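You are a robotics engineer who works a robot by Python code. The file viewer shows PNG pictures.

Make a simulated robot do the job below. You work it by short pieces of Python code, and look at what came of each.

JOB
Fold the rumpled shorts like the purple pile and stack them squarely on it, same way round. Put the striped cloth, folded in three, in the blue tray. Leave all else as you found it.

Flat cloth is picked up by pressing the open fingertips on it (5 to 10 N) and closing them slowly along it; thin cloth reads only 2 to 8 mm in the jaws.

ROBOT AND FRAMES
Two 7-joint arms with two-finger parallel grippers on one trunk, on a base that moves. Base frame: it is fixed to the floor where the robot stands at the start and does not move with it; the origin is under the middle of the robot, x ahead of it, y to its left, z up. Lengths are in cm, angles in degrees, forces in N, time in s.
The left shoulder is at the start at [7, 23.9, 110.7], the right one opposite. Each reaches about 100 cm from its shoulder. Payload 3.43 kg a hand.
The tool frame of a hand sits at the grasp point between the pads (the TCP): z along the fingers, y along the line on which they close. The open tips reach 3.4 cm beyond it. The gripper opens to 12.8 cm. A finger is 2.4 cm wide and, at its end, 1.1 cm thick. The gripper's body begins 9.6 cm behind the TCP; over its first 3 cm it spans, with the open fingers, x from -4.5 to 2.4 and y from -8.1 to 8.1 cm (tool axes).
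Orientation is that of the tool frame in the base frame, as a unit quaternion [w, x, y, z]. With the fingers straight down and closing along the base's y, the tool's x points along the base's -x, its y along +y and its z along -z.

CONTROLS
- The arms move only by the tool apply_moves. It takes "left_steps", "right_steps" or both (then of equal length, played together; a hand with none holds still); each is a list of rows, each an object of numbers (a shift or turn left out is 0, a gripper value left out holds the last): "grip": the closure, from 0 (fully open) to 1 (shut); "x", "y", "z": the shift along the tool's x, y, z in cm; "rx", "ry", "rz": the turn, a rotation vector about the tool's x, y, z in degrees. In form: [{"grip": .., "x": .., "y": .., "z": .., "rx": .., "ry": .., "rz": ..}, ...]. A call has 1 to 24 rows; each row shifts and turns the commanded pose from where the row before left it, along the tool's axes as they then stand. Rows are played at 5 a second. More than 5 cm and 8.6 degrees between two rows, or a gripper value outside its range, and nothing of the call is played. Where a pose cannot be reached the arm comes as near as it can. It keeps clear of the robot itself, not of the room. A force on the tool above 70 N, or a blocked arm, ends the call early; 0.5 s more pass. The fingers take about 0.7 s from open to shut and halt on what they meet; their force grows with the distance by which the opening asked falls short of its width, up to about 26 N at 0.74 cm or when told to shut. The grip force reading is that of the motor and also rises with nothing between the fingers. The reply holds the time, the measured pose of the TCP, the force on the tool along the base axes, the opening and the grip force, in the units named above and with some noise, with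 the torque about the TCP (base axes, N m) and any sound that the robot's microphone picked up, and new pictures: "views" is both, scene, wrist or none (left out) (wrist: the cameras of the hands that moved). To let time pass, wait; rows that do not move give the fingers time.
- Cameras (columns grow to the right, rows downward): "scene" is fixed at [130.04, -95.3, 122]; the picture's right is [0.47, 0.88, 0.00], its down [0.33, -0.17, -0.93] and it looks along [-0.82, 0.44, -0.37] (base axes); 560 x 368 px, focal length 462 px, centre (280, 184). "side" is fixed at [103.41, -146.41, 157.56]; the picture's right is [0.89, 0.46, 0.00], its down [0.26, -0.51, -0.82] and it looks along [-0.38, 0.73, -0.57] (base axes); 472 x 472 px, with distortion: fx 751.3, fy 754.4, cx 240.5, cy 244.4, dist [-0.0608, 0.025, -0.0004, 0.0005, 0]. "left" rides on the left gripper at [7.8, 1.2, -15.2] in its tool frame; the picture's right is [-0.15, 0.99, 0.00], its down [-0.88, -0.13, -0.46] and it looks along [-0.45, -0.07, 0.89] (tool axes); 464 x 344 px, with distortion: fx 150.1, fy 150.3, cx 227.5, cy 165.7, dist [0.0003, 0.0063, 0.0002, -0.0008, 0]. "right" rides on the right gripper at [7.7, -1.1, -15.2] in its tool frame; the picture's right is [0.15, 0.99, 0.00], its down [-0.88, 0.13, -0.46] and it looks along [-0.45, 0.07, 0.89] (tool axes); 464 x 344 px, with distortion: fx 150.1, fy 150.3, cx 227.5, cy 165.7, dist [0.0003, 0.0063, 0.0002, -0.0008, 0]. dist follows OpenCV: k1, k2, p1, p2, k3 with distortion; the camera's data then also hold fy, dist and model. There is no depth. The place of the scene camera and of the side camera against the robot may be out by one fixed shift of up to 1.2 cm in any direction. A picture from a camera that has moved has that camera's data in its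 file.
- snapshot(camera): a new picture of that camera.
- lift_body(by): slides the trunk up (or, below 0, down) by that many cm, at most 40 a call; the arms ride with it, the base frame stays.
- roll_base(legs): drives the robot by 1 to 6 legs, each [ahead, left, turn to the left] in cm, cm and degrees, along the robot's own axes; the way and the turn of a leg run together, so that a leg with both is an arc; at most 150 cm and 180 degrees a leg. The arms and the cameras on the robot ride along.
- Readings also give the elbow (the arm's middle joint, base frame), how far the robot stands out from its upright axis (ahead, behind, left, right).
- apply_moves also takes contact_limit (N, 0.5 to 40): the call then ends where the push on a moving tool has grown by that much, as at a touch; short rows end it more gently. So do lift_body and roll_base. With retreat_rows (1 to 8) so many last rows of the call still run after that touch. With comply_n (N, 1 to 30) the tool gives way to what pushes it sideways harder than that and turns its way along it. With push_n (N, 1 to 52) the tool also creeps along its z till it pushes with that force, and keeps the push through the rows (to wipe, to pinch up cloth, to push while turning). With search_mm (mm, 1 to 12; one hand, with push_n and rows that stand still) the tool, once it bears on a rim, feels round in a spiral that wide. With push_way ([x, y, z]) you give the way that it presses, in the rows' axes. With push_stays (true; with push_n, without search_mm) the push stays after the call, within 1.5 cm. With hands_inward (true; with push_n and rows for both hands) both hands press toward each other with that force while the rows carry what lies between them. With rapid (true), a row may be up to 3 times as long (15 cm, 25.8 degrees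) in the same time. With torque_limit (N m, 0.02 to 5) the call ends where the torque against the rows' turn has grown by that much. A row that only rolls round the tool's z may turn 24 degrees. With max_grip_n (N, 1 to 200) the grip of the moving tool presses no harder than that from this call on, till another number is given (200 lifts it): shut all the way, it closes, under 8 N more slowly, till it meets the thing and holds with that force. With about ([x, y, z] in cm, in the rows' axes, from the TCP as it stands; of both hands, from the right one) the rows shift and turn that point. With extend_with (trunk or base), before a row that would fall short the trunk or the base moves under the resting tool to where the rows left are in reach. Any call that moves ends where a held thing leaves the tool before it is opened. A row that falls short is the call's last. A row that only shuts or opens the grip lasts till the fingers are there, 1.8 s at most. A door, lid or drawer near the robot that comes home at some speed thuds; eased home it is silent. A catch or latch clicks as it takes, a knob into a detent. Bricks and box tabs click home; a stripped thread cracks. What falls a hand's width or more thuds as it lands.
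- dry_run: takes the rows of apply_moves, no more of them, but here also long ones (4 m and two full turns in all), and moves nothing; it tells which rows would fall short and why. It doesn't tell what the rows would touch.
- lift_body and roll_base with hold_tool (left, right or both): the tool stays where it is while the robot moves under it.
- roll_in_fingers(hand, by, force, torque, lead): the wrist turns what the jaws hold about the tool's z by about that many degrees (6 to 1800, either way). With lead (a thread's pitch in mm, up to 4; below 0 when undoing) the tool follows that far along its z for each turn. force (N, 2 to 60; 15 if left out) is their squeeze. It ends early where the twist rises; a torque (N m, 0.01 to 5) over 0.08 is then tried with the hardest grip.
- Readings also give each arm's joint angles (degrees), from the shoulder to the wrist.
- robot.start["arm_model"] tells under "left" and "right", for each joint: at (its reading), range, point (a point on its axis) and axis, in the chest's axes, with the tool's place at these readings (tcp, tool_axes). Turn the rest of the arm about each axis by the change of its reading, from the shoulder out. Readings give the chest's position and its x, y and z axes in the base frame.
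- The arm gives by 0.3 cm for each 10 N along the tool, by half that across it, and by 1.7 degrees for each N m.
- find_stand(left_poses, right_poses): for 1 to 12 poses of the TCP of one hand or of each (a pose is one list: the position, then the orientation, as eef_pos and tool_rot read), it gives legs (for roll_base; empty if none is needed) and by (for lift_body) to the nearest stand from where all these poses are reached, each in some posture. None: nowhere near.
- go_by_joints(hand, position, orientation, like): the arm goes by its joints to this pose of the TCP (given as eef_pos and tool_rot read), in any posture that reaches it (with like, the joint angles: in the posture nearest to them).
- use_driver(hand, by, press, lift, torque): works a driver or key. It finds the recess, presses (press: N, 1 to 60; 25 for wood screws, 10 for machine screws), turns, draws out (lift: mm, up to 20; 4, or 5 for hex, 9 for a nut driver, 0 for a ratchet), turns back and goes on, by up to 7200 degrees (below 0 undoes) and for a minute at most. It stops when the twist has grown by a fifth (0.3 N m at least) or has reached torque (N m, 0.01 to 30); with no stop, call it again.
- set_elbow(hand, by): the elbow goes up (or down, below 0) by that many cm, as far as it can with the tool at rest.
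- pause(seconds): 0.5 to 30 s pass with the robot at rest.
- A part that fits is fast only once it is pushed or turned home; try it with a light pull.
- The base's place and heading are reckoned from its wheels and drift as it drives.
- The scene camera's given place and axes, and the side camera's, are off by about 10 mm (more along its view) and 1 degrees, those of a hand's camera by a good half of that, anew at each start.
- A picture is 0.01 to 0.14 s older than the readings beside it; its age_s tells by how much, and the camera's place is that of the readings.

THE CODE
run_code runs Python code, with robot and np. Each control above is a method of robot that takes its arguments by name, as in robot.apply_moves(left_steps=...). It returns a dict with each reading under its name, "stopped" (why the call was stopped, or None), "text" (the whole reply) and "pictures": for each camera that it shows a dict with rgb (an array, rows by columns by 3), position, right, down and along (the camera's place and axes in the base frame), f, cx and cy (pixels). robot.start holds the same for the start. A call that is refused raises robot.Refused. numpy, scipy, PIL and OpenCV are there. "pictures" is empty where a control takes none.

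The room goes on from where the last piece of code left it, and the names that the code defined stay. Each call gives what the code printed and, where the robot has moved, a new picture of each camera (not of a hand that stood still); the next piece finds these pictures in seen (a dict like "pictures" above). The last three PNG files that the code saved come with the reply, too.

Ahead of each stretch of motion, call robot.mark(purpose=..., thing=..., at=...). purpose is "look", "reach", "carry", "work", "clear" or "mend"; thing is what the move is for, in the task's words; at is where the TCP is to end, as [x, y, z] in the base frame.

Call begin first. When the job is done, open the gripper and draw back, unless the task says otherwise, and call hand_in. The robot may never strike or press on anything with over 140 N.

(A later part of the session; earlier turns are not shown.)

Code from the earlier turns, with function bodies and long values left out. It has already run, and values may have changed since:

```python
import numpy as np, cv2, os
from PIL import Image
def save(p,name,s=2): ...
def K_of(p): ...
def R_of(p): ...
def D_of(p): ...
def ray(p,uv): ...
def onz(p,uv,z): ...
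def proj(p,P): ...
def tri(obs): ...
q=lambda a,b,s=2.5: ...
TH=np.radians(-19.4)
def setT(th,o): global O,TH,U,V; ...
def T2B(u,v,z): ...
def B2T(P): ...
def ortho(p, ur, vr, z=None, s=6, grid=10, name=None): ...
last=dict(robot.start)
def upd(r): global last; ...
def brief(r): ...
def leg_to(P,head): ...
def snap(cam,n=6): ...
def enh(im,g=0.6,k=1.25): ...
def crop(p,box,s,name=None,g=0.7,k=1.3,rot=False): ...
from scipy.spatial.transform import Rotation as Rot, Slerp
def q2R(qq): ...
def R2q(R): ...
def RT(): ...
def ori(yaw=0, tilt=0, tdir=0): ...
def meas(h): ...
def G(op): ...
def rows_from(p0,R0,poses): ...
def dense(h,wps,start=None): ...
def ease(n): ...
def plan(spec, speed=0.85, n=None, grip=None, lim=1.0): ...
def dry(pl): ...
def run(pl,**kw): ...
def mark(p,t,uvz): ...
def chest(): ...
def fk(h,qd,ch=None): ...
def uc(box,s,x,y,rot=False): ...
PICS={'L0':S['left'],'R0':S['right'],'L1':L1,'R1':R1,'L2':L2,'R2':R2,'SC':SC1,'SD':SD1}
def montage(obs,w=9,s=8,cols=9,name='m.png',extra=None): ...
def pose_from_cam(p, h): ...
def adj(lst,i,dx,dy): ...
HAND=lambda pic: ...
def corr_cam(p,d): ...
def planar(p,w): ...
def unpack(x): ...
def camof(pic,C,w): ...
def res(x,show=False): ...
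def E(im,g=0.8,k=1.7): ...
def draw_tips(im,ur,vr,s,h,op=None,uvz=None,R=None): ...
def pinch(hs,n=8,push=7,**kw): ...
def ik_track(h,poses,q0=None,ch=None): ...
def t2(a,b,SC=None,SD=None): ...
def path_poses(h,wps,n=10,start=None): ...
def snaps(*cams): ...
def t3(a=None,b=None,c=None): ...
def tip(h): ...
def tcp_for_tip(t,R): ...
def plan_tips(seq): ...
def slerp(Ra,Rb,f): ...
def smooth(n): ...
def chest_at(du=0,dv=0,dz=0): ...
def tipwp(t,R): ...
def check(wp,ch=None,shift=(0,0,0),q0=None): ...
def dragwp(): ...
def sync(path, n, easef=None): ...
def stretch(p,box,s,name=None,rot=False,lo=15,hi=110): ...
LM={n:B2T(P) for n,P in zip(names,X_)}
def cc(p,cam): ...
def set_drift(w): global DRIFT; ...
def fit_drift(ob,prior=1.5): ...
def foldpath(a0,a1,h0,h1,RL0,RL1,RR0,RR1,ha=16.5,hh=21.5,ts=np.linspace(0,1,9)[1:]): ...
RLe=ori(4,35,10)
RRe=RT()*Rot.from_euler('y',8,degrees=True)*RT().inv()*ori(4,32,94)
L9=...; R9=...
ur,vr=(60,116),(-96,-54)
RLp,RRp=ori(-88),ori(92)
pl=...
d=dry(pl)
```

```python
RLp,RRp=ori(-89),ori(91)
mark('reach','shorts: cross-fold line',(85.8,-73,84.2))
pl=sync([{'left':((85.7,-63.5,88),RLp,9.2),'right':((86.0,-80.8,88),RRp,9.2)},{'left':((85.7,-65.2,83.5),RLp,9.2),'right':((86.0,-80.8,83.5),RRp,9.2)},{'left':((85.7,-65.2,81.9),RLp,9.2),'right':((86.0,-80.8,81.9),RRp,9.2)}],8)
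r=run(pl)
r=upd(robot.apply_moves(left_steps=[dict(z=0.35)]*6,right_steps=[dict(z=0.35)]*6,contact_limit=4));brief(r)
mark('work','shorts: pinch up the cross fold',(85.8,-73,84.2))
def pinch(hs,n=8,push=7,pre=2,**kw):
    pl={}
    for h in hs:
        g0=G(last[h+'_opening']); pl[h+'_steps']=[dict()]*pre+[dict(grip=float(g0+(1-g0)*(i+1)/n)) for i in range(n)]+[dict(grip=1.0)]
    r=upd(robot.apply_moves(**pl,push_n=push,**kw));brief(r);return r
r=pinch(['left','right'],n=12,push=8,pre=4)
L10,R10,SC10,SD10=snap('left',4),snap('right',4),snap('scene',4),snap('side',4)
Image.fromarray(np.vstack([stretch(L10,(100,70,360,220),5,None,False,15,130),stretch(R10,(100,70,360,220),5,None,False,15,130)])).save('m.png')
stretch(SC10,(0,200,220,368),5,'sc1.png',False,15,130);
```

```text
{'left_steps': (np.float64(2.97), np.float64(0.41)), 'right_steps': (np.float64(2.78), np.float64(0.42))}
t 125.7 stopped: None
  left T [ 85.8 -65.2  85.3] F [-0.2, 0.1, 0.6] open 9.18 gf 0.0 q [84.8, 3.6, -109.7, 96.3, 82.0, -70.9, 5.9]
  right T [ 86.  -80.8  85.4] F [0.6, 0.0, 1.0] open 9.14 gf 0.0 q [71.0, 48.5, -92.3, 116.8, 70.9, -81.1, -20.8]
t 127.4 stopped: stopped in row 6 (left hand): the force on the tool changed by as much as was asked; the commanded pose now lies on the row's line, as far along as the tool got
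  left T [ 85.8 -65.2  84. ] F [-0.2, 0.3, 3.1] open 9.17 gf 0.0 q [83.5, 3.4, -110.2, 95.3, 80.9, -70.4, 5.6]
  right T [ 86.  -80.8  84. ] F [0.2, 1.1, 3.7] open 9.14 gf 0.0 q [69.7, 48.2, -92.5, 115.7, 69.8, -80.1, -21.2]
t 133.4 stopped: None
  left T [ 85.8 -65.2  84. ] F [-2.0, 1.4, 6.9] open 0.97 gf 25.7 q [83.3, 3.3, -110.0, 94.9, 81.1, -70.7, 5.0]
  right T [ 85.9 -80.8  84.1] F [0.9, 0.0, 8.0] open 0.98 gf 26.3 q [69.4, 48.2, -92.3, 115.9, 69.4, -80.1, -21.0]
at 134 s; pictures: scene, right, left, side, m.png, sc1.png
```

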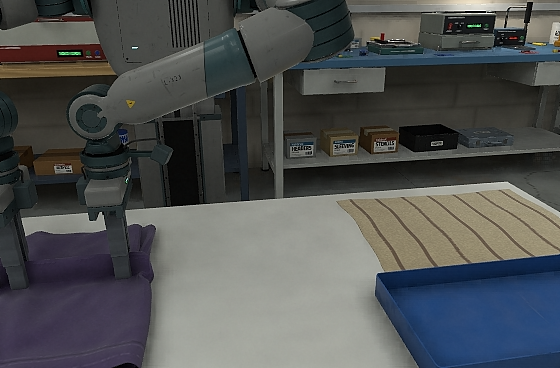

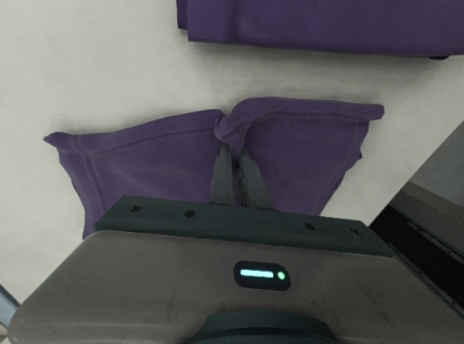

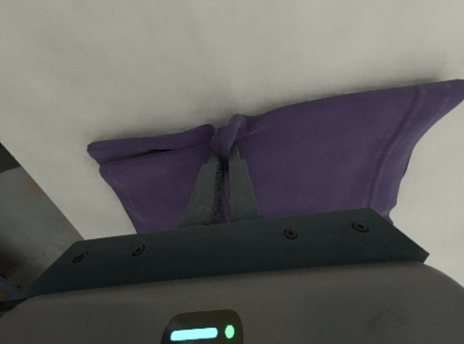

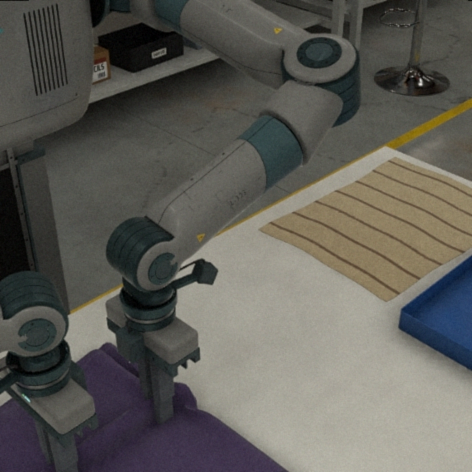

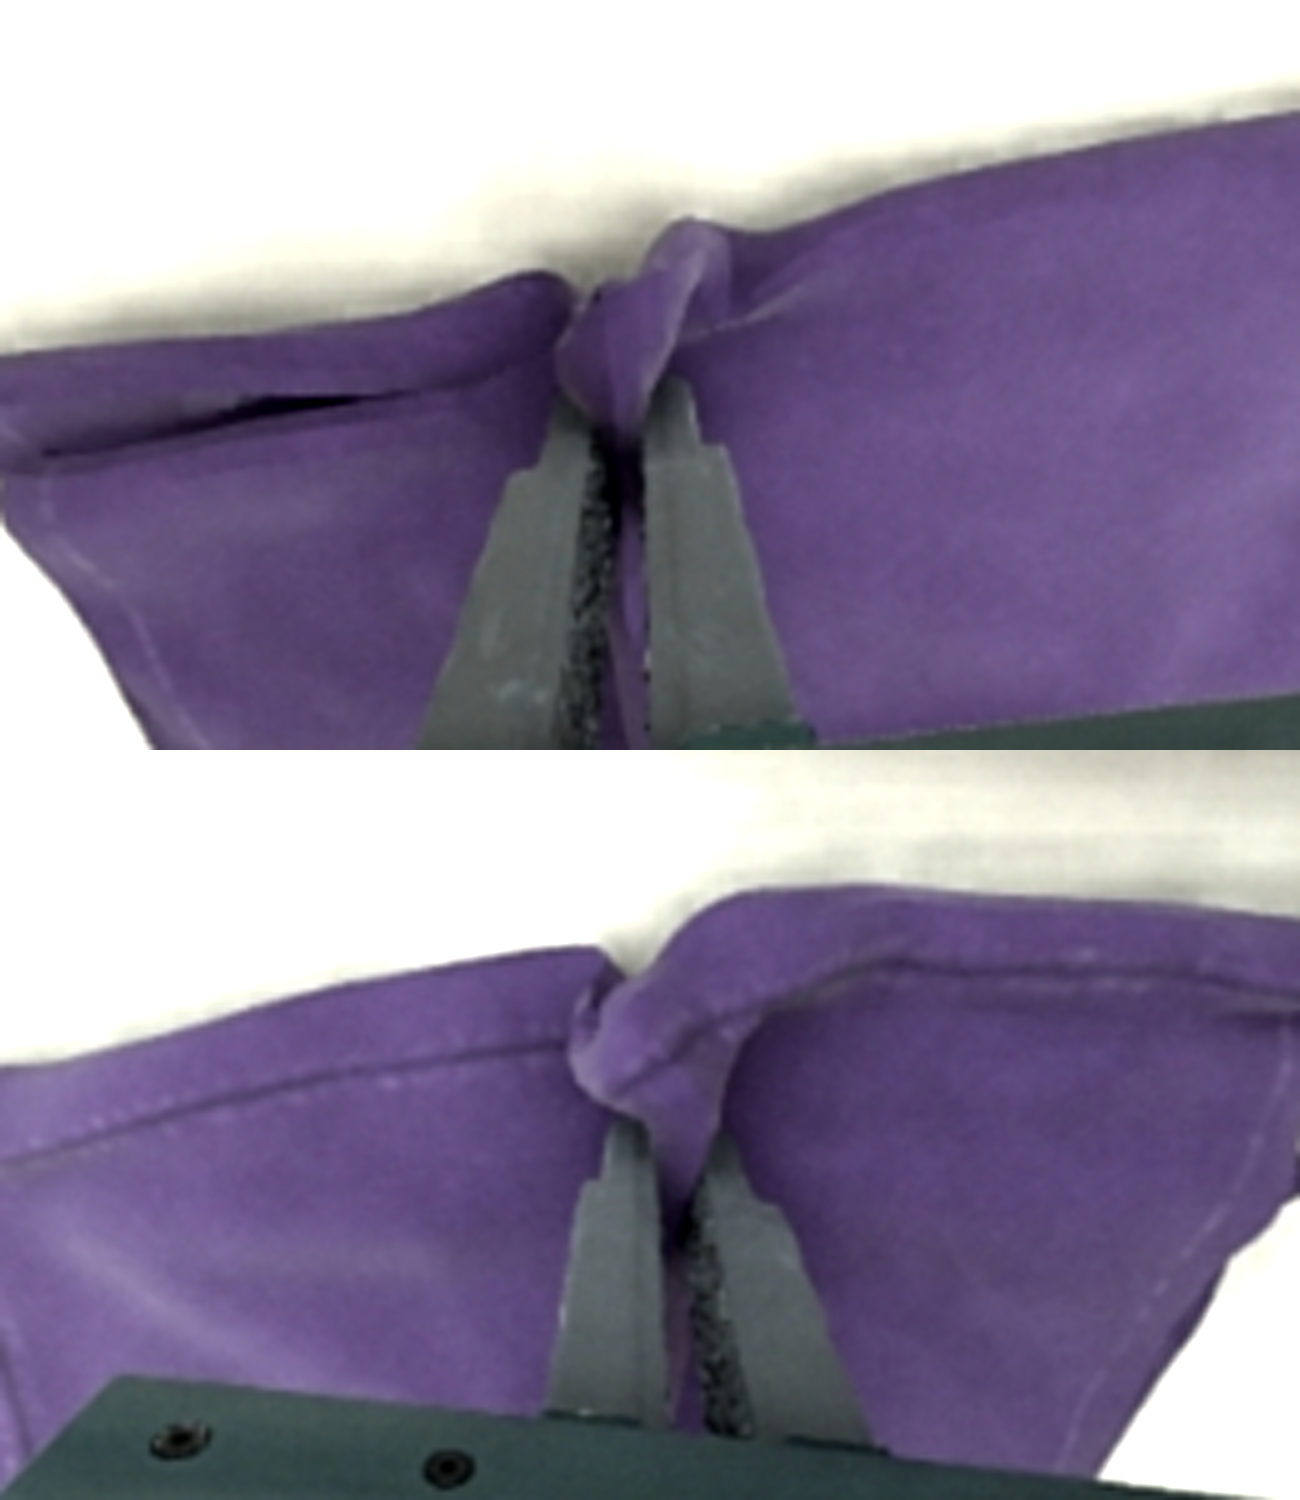

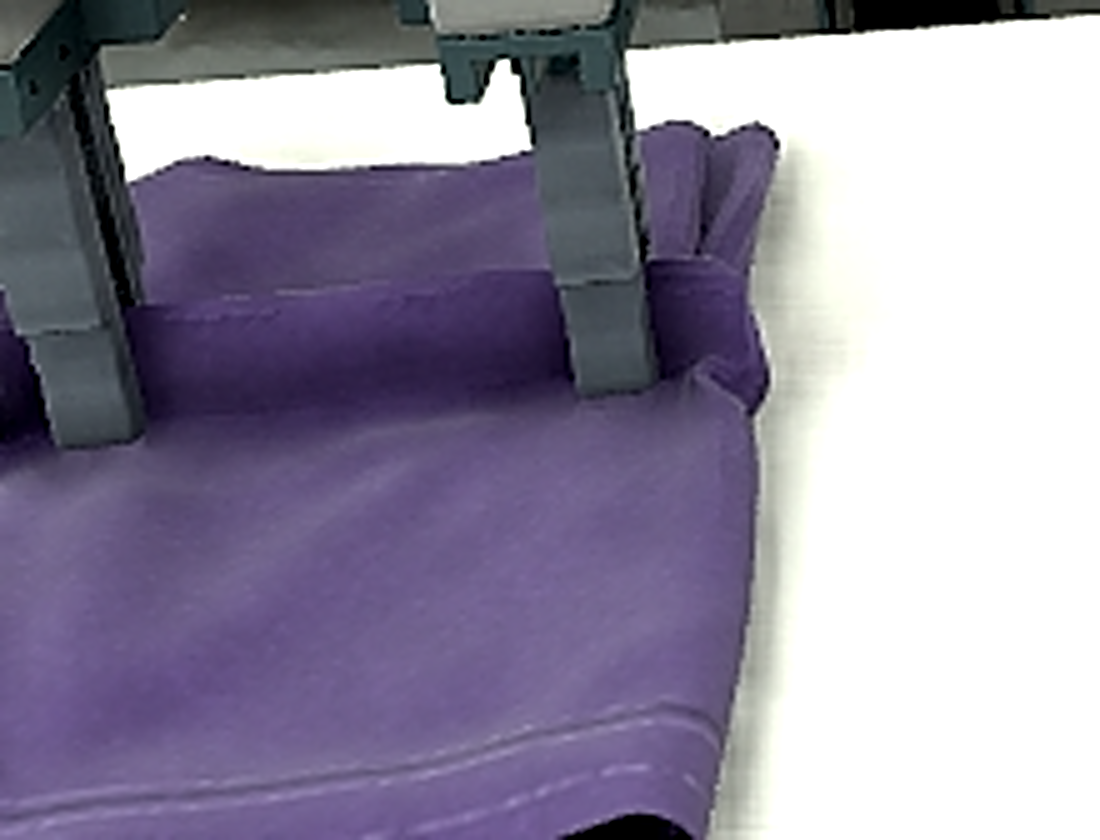

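```python
a0,b0=tip('left'),tip('right');print(a0,b0)
mark('work','shorts: lift by the cross-fold line',(86,-73,111.5))
pl=sync([{'left':((85.8,-65.1,92),RLp),'right':((86.0,-80.9,92),RRp)},{'left':((86.5,-65.1,108.5),ori(-89,8,0)),'right':((86.8,-80.9,108.5),ori(91,8,0))}],12);d=dry(pl)
if 'every row' in d['text']:
    r=run(pl)
    r=upd(robot.pause(seconds=0.6))
    L10,R10,SC10,SD10=snaps('left','right','scene','side')
    Image.fromarray(np.hstack([stretch(L10,(150,60,310,220),4.5,None,False,15,130),stretch(R10,(150,60,310,220),4.5,None,False,15,130)])).save('m.png')
    stretch(SC10,(0,70,200,290),5,'sc1.png',False,15,130);stretch(SD10,(0,200,240,472),4,'sd1.png',False,15,130);
```

```text
[ 85.75206233 -65.21414776  80.60005439] [ 85.93812994 -80.74326344  80.67006798]
{'left_steps': (np.float64(2.54), np.float64(1.23)), 'right_steps': (np.float64(2.53), np.float64(1.23))}
dry 12 rows: every row is in reach
t 136.5 stopped: None
  left T [ 86.  -65.  111.6] F [-0.3, -3.2, -1.7] open 0.92 gf 25.4 q [107.0, 6.9, -94.0, 105.7, 97.4, -84.6, 9.4]
  right T [ 86.5 -80.8 111.6] F [0.8, 2.7, -1.7] open 0.89 gf 23.9 q [94.1, 50.6, -78.3, 125.5, 93.1, -98.7, -16.4]
at 139 s; pictures: scene, right, left, side, m.png, sc1.png, sd1.png
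```

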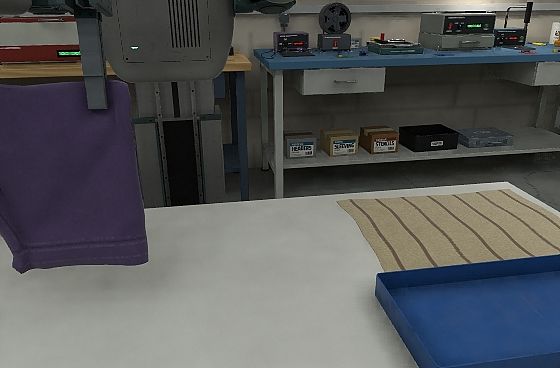

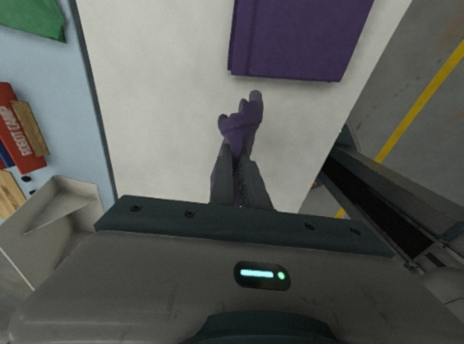

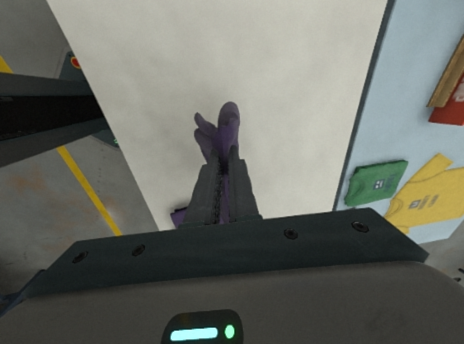

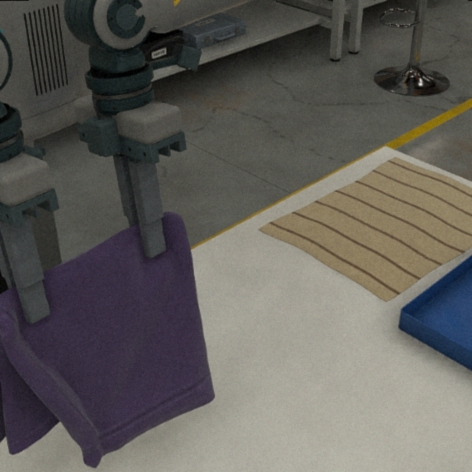

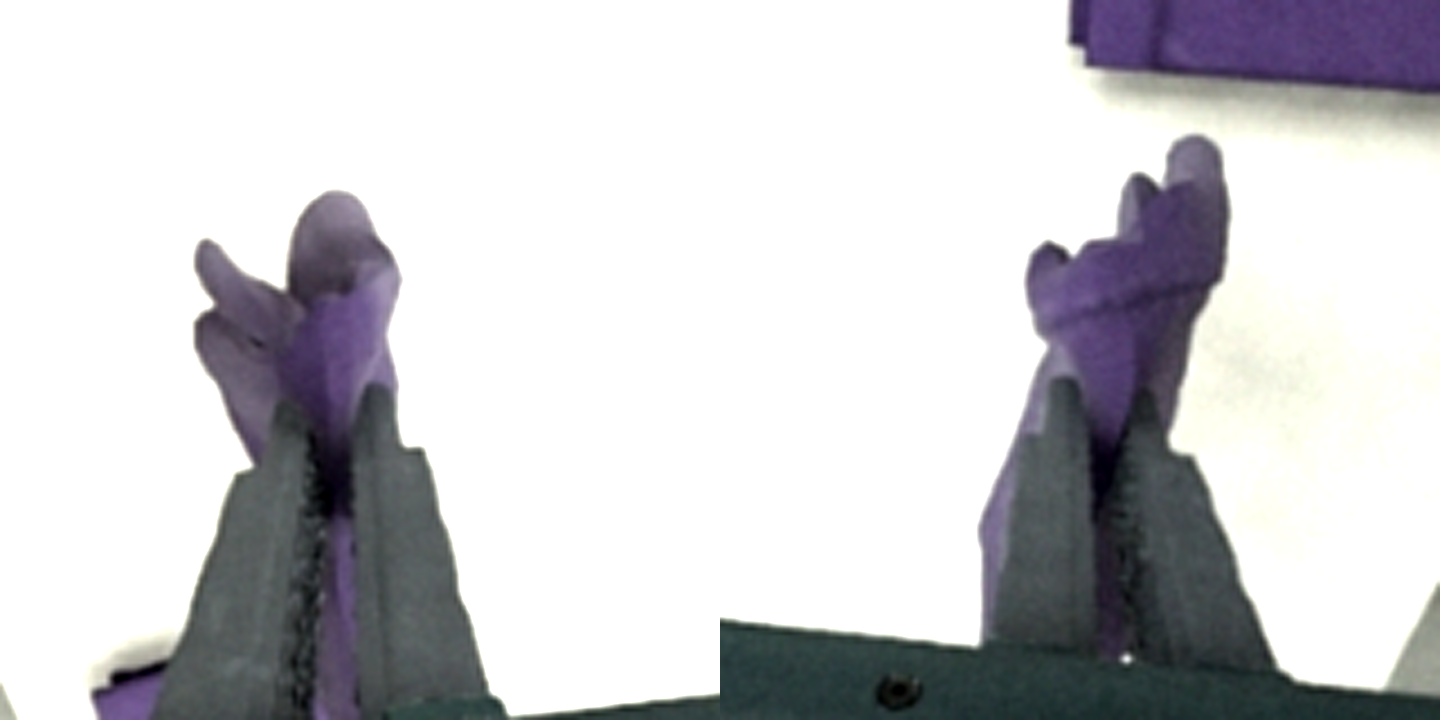

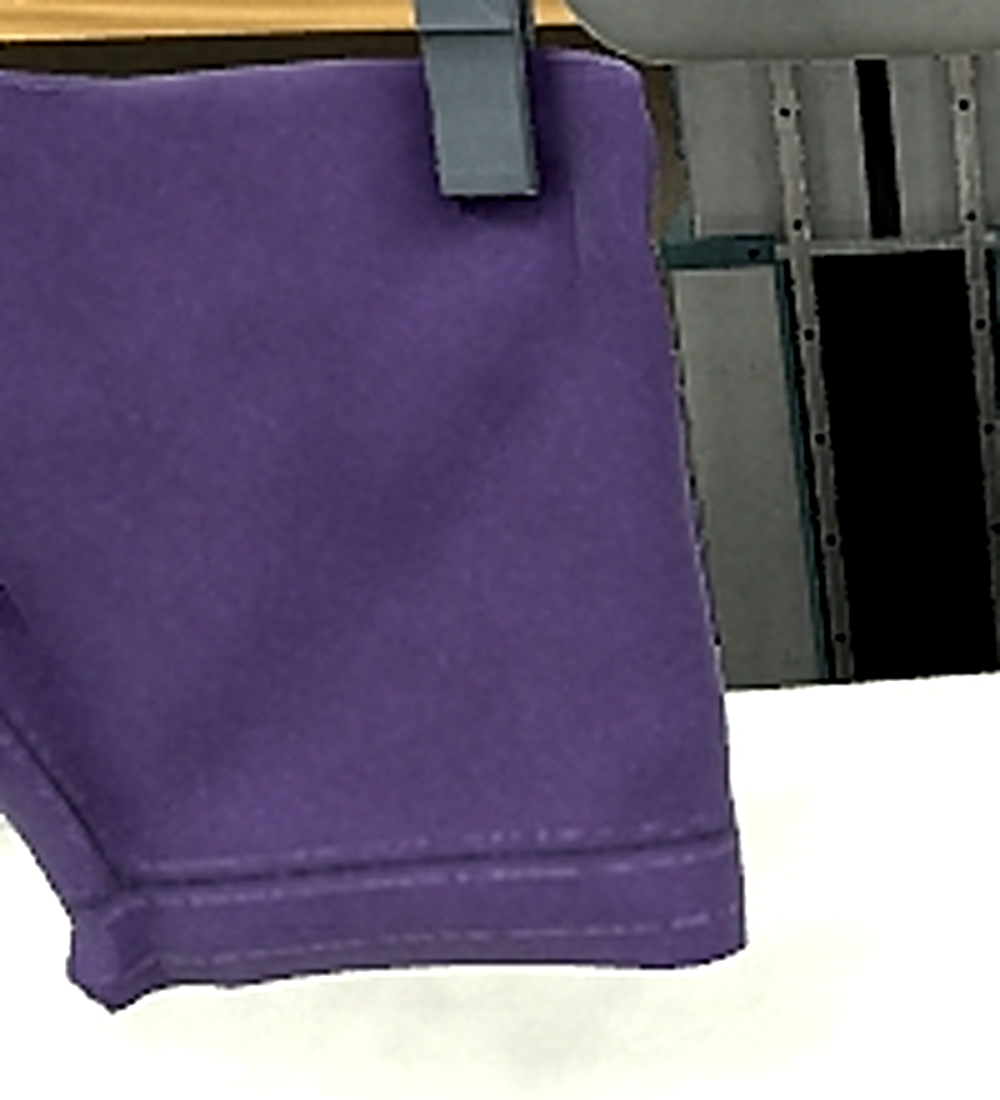

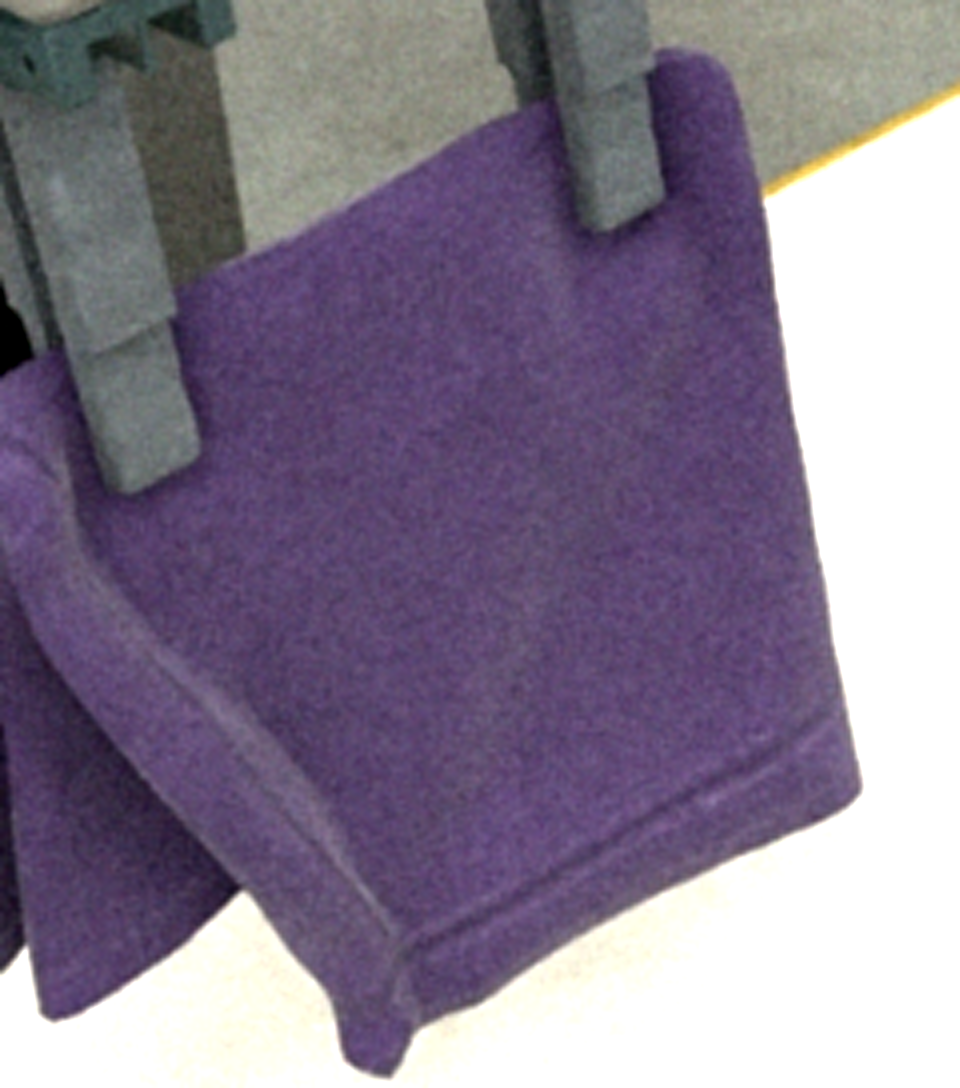

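```python
L10,R10,SC10,SD10=snap('left',3),snap('right',6),snap('scene',3),snap('side',3)
def tt(a,b):
    X,e=tri([(cc(SC10,'scene'),uc((0,70,200,290),5,*a)),(cc(SD10,'side'),uc((0,200,240,472),4,*b))]);return B2T(X).round(1),e
print('waist left',tt((745,945),(860,795)));print('waist right tip',tt((113,1012),(388,1075)));print('band right',tt((125,888),(410,945)));print('band left',tt((737,828),(840,712)))
print('crest left',tt((637,68),(728,62)))
print('tips',tip('left'),tip('right'))
print('tipL seen',tt((490,197),(630,218)))
# pile corners in the right camera now
PICS['R10']=R10
c=cc(R10,'right');pts={'p1':LM['p1'],'nl':(65.6,-94,82.0)}
ob=[(n,'R10',tuple(proj(c,T2B(*P))[0])) for n,P in pts.items()];print(ob)
montage(ob,w=12,s=12,cols=2)
YP=4.3
def pilepose(s,zt,tilt,du=0,dv=0,yaw=YP,dl=4.9,sp=15.75):
    # s: distance of the tips from the pile's waist edge, toward the robot
    a=np.radians(yaw);e1=np.array([np.cos(a),np.sin(a)]);e2=np.array([-np.sin(a),np.cos(a)]);o=np.array([92.0+du,-91.8+dv])
    pL=o-s*e1-dl*e2;pR=pL-sp*e2
    return {'left':((*pL,zt),ori(-90+yaw,tilt,yaw)),'right':((*pR,zt),ori(90+yaw,tilt,yaw))}
path=[pilepose(-2,107,12),pilepose(0,103.5,14),pilepose(7,97,20),pilepose(14,90.5,28),pilepose(21.3,84.2,40)]
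ch=chest_at(-16,-41)
for h in('left','right'):
    poses=[meas(h)]+[(T2B(*tcp_for_tip(*w[h])),w[h][1]) for w in path]
    print(h,[(x[0].round().astype(int).tolist(),round(x[1],1)) for x in ik_track(h,poses,ch=ch)])
```

```text
waist left (array([ 92.2, -60.4,  85.9]), [array([-2.4,  4.1]), array([ 0.3, -5.3])])
waist right tip (array([ 90.7, -78.4,  85.3]), [array([-0.9,  1.3]), array([ 0. , -1.8])])
band right (array([ 90.7, -77. ,  89.6]), [array([ 0.3, -0.4]), array([-0. ,  0.6])])
band left (array([ 91.4, -60.4,  89.3]), [array([-3. ,  4.9]), array([ 0.6, -6.5])])
crest left (array([ 87.3, -60.6, 111.6]), [array([-0.6,  1. ]), array([ 0.4, -1.4])])
tips [ 86.47358287 -65.01755909 108.24532831] [ 86.90560268 -80.878358   108.27114858]
tipL seen (array([ 87.8, -64.8, 108.3]), [array([-0.3,  0.6]), array([ 0.2, -0.8])])
[('p1', 'R10', (np.float64(230.38392730519482), np.float64(75.20176881437868))), ('nl', 'R10', (np.float64(338.48047688035115), np.float64(82.7034988348595)))]
left [([103, 48, -95, 93, 93, -88, -45], np.float64(0.0)), ([99, 10, -93, 69, 88, -86, -27], np.float64(0.0)), ([96, 12, -93, 77, 83, -85, -20], np.float64(0.0)), ([90, 16, -95, 98, 69, -84, -2], np.float64(0.0)), ([82, 16, -100, 114, 51, -90, 15], np.float64(0.0)), ([72, 11, -109, 123, 28, -103, 30], np.float64(0.0))]
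right [([96, -11, -83, 56, 84, -95, -25], np.float64(0.0)), ([92, 24, -81, 76, 81, -92, -44], np.float64(0.0)), ([88, 28, -80, 84, 76, -90, -39], np.float64(0.0)), ([80, 35, -81, 106, 65, -87, -25], np.float64(0.0)), ([70, 41, -84, 123, 46, -86, -12], np.float64(0.0)), ([54, 44, -90, 136, 14, -89, -2], np.float64(0.0))]
at 140 s; pictures: m.png
```

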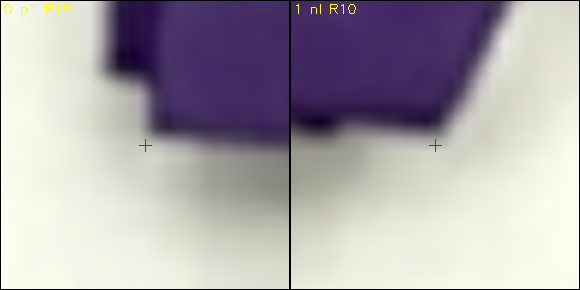

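```python
R10old=R10
# remember the pile corners as the right camera sees them now (same tool pose after the drive)
c=cc(R10,'right');LM['p1b']=B2T(onz(c,(231.0,74.0),82.2));LM['nlb']=B2T(onz(c,(339.0,81.4),82.2));print(LM['p1b'],LM['nlb'])
print(B2T([*last['robot x, y, heading'][:2],0]))
mark('carry','folded shorts to the purple pile',(86.5,-73,111.6))
leg=leg_to(T2B(19,-97,0),float(np.degrees(TH)));print(leg)
r=upd(robot.roll_base(legs=[leg],hold_tool='both'));brief(r);print(r['robot x, y, heading'],B2T([*last['robot x, y, heading'][:2],0]),tip('left'),tip('right'))
R11=snap('right',5);PICS['R11']=R11;c=cc(R11,'right')
ob=[(n,'R11',tuple(proj(c,T2B(*LM[n]))[0])) for n in('p1b','nlb')];print(ob);montage(ob,w=12,s=12,cols=2)
```

```text
[ 92.04314678 -91.62969239  82.2       ] [ 65.70865436 -94.25071619  82.2       ]
[ 35.10422983 -57.29469282   0.        ]
[-16.096358275592202, -39.70849923256866, 0.022717108666167718]
t 148.5 stopped: None
  left T [ 86.8 -63.  111.5] F [-1.0, -3.1, -1.3] open 0.92 gf 25.2 q [104.9, 47.8, -97.9, 94.1, 94.3, -86.6, -43.0]
  right T [ 87.2 -78.8 111.5] F [1.2, 2.8, -1.6] open 0.89 gf 23.7 q [96.7, -8.8, -84.3, 59.5, 85.9, -94.6, -23.1]
[-11.29, -95.54, -19.2] [ 19.57742849 -94.38677337   0.        ] [ 87.31996228 -62.9767942  108.09426966] [ 87.6411162  -78.82294291 108.16013007]
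[('p1b', 'R11', (np.float64(234.68849387688476), np.float64(65.64724409641654))), ('nlb', 'R11', (np.float64(346.41540538858), np.float64(71.22219667693344)))]
at 149 s; pictures: scene, right, left, side, m.png
```

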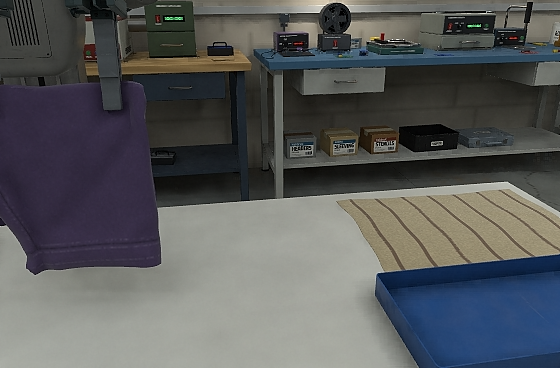

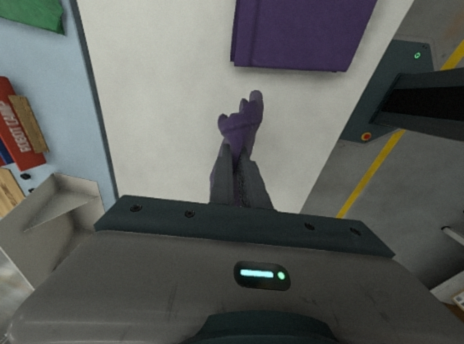

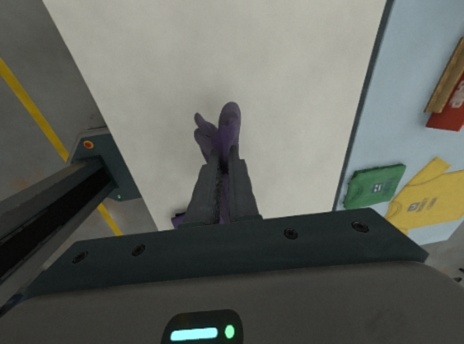

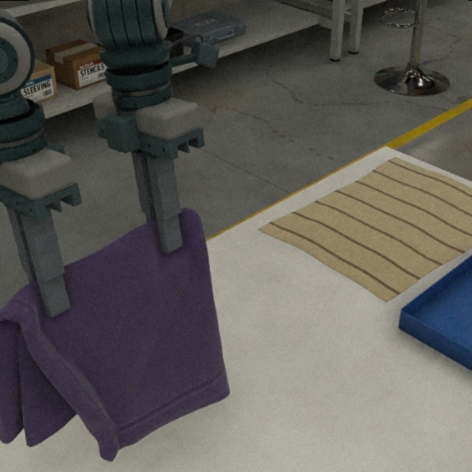

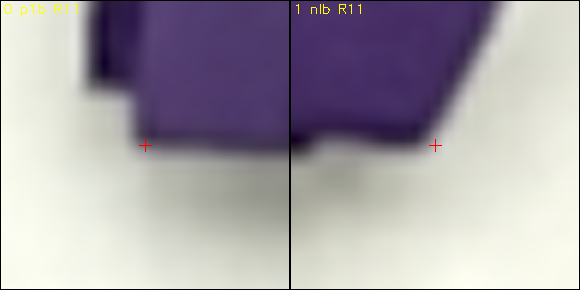

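```python
fit_drift([('p1b',R11,'right',(233.9,65.7)),('nlb',R11,'right',(345.3,71.3))],prior=0.5)
SD11,L11,SC11=snap('side',4),snap('left',4),snap('scene',4)
print(tip('left'),tip('right'))
for a,b in [((26,445),(243,100)),((6,441),(256,91))]:
    X,e=tri([(cc(SD11,'side'),a),(cc(R11,'right'),b)]);print('hem outer',B2T(X).round(1),e)
for uv in[(196,114),(196,131)]: print('hem inner',B2T(onz(cc(L11,'left'),uv,92)).round(1))
print('waist left',B2T(onz(cc(L11,'left'),(229,102),85.7)).round(1),B2T(onz(cc(L11,'left'),(229,108),85.7)).round(1))
Image.fromarray(np.hstack([stretch(SD11,(0,270,130,472),4.5,None,False,15,130)[:900],stretch(R11,(200,70,290,170),9,None,False,15,130)[:900]])).save('m.png')
```

```text
drift [ 0.74  0.09 -0.56] res px [-0.1  0.   0.1 -0. ]
[ 87.11425784 -63.0259278  108.09426966] [ 87.43077669 -78.87216976 108.16013007]
hem outer [ 87.8 -84.9  92.1] [array([ 1.4, -0.6]), array([ 0.4, -0.8])]
hem outer [ 85.7 -86.6  92.2] [array([-2.1,  0.6]), array([-0.7,  1.1])]
hem inner [ 83.7 -59.6  92. ]
hem inner [ 82.8 -63.   92. ]
waist left [ 91.8 -58.8  85.7] [ 91.6 -60.2  85.7]
at 149 s; pictures: m.png
```

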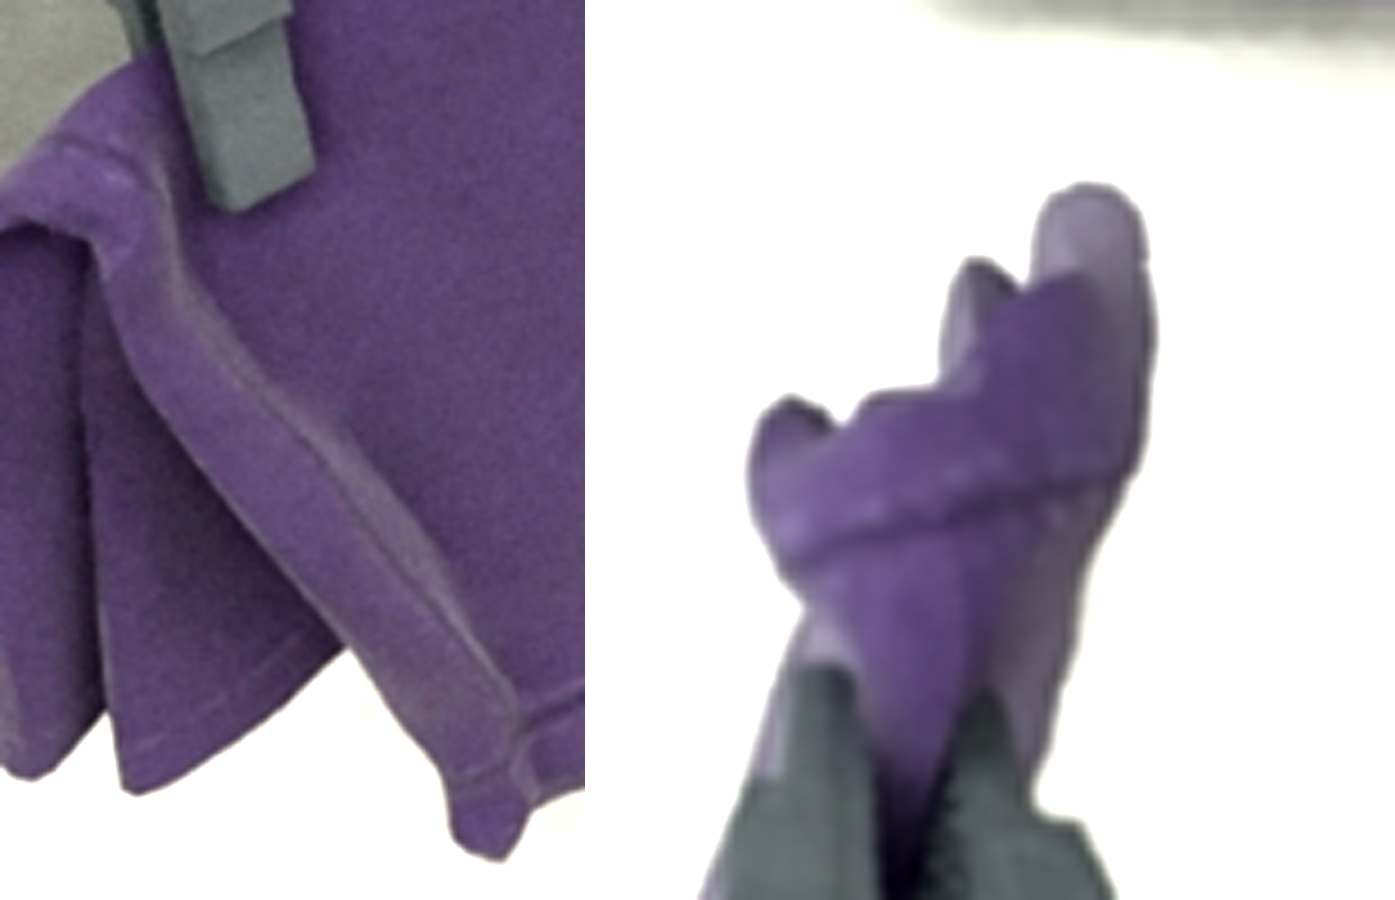

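```python
def pp(s,z,t,**k): return pilepose(s,z,t,yaw=4.5,dl=4.8,dv=-0.1,sp=15.8,**k)
carry=[{'left':((91,-82,109),ori(-87,14,3)),'right':((91.8,-97.8,109),ori(93,14,3))},pp(-1,107,18)]
pl=sync(carry,14,smooth);d=dry(pl)
if 'every row' in d['text']:
    mark('carry','folded shorts onto the purple pile',(72,-106,89))
    r=run(pl)
    r=upd(robot.pause(seconds=0.8))
    lay=[pp(0,102.5,20),pp(2.5,98.3,22),pp(8,95.5,26),pp(14,91.5,31),pp(19,87.3,36)]
    pl=sync(lay,18);d=dry(pl)
    L12,R12=snaps('left','right')
    if 'every row' in d['text']:
        r=run(pl)
    L13,R13=snap('left',4),snap('right',4)
    print(tip('left'),tip('right'))
    Image.fromarray(np.vstack([stretch(L13,(100,20,400,230),4,None,False,15,130)[:700],stretch(R13,(60,20,360,230),4,None,False,15,130)[:700]])).save('m.png')
    ur,vr=(60,104),(-128,-86)
    ims=[E(ortho(cc(p,c),ur,vr,z=83,s=15,grid=5)) for p,c in((L13,'left'),(R13,'right'))]
    Image.fromarray(np.hstack(ims)).save('map.png')
```

```text
{'left_steps': (np.float64(4.33), np.float64(1.41)), 'right_steps': (np.float64(4.34), np.float64(1.52))}
dry 14 rows: every row is in reach
t 152.3 stopped: None
  left T [ 92.3 -97.  110.3] F [-0.1, -2.3, -2.1] open 0.91 gf 25.1 q [101.9, 8.7, -97.3, 77.1, 85.2, -82.0, -16.3]
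  right T [  93.6 -112.7  110.2] F [0.9, 2.2, -0.5] open 0.89 gf 23.9 q [93.2, 32.3, -83.5, 87.7, 78.4, -86.6, -39.7]
{'left_steps': (np.float64(1.88), np.float64(1.32)), 'right_steps': (np.float64(1.88), np.float64(1.32))}
dry 18 rows: every row is in reach
t 157.6 stopped: None
  left T [ 71.4 -98.3  90.1] F [-0.8, -4.5, -1.7] open 0.89 gf 24.8 q [87.6, 4.2, -115.7, 119.4, 44.9, -90.8, 38.9]
  right T [  72.7 -114.1   90. ] F [0.5, 1.5, -0.4] open 0.89 gf 23.7 q [68.9, 48.4, -97.0, 135.4, 27.4, -81.9, -1.3]
[ 73.42132598 -98.17270305  87.3206332 ] [  74.68404703 -113.91195719   87.27957036]
at 160 s; pictures: scene, right, left, side, m.png, map.png
```

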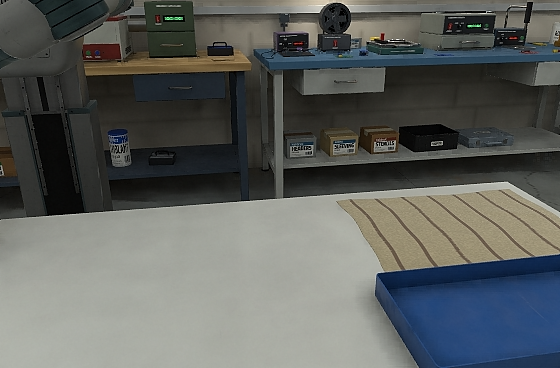

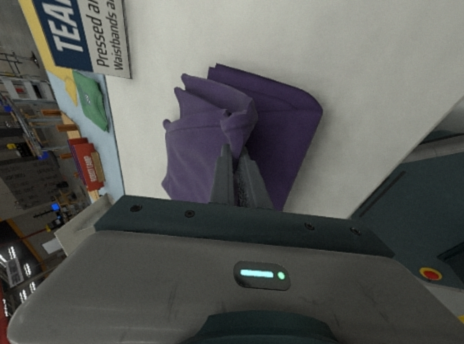

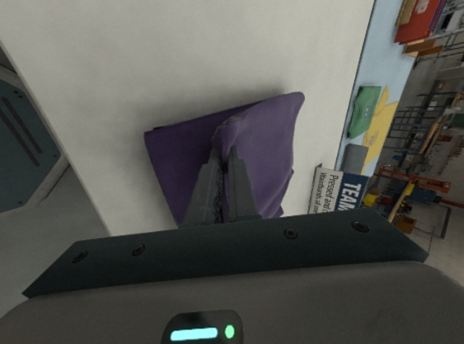

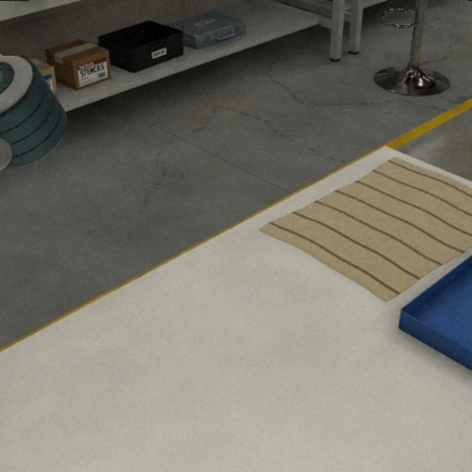

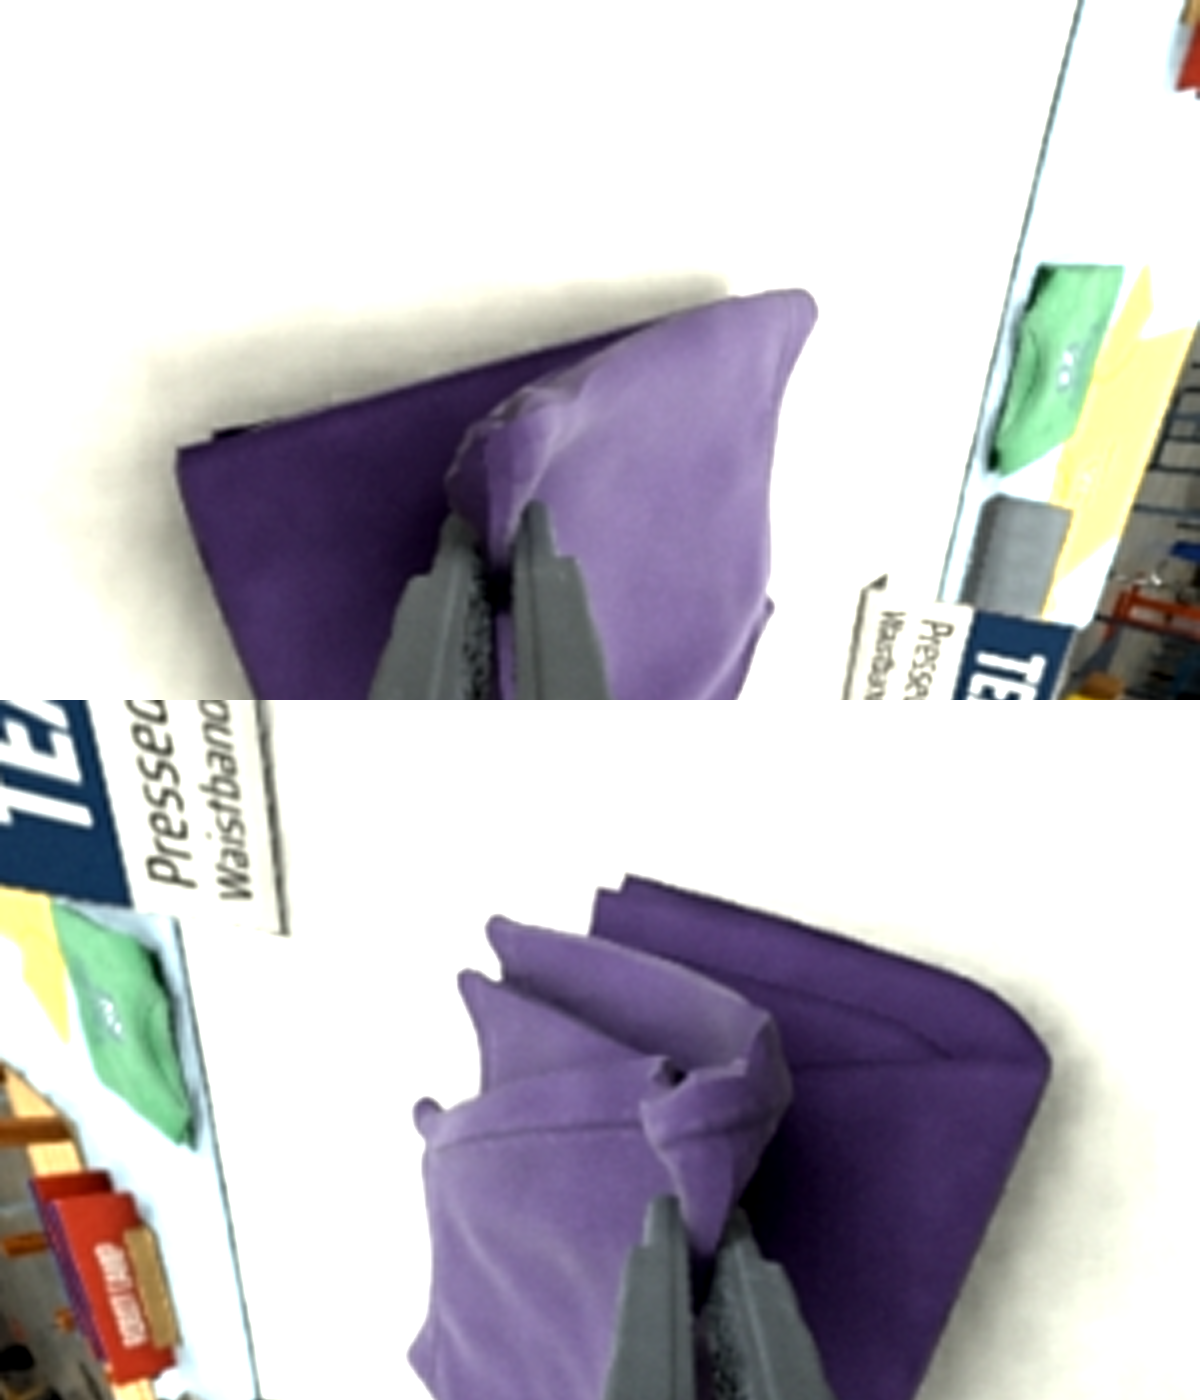

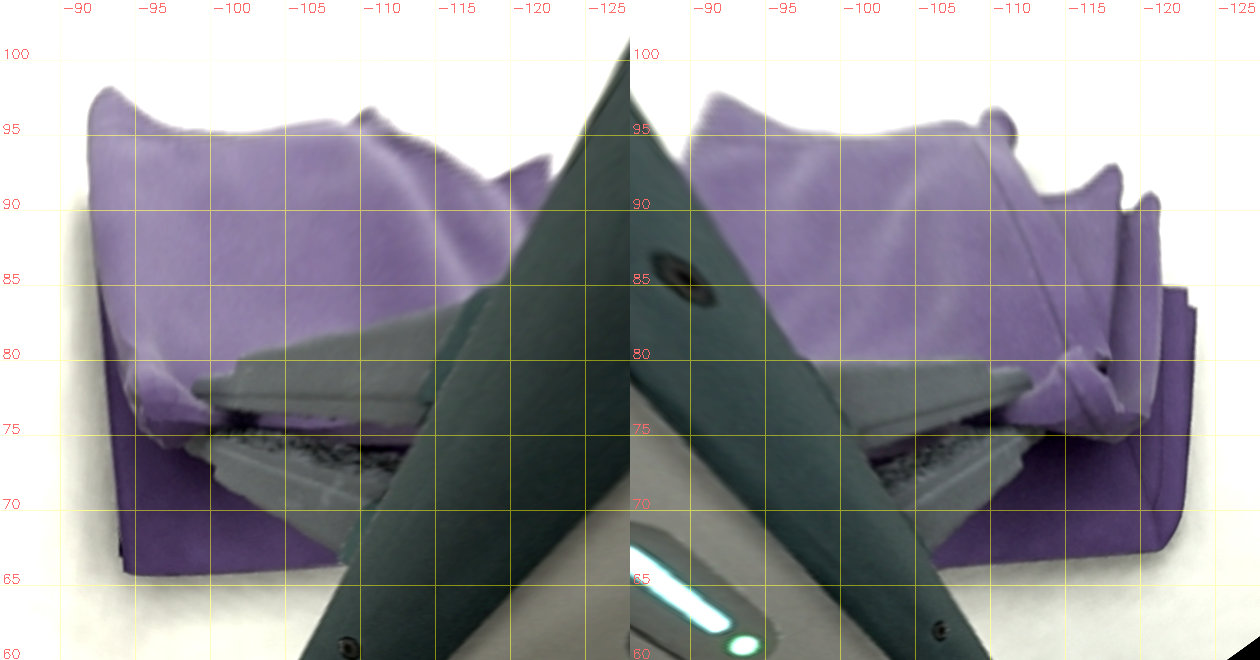

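```python
pl=sync([pp(21.3,85.4,37),pp(22.4,84.1,37)],6);d=dry(pl)
if 'every row' in d['text']:
    r=run(pl)
    L13,R13=snap('left',4),snap('right',4)
    print(tip('left'),tip('right'))
    ur,vr=(60,104),(-128,-86)
    def pile_outline(im,ur,vr,s):
        P=[(92.04,-91.63),(93.2,-111.0),(89.3,-111.3),(86.5,-113.2),(87.1,-120.8),(70,-120.8),(67.3,-120.6),(65.7,-94.25)]
        cv2.polylines(im,[np.array([[(vr[1]-b)*s,(ur[1]-a)*s] for a,b in P]).astype(np.int32)],True,(255,0,0),1);return im
    ims=[pile_outline(E(ortho(cc(p,c),ur,vr,z=83,s=15,grid=5)),ur,vr,15) for p,c in((L13,'left'),(R13,'right'))]
    Image.fromarray(np.hstack(ims)).save('map.png')
    Image.fromarray(np.vstack([stretch(L13,(100,40,400,215),4,None,False,15,130),stretch(R13,(60,40,360,215),4,None,False,15,130)])).save('m.png')
```

```text
{'left_steps': (np.float64(0.96), np.float64(0.3)), 'right_steps': (np.float64(0.96), np.float64(0.33))}
dry 6 rows: every row is in reach
t 162.0 stopped: None
  left T [ 68.1 -98.6  87. ] F [1.0, -4.0, 2.4] open 0.94 gf 25.8 q [83.6, 1.3, -119.4, 120.9, 40.2, -94.3, 44.6]
  right T [  69.4 -114.3   87.1] F [4.2, -0.4, 6.2] open 0.95 gf 25.6 q [63.0, 48.8, -99.9, 138.1, 16.9, -84.1, 2.0]
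[ 70.15215642 -98.41367107  84.276743  ] [  71.46958749 -114.14626235   84.43501221]
at 166 s; pictures: scene, right, left, side, map.png, m.png
```

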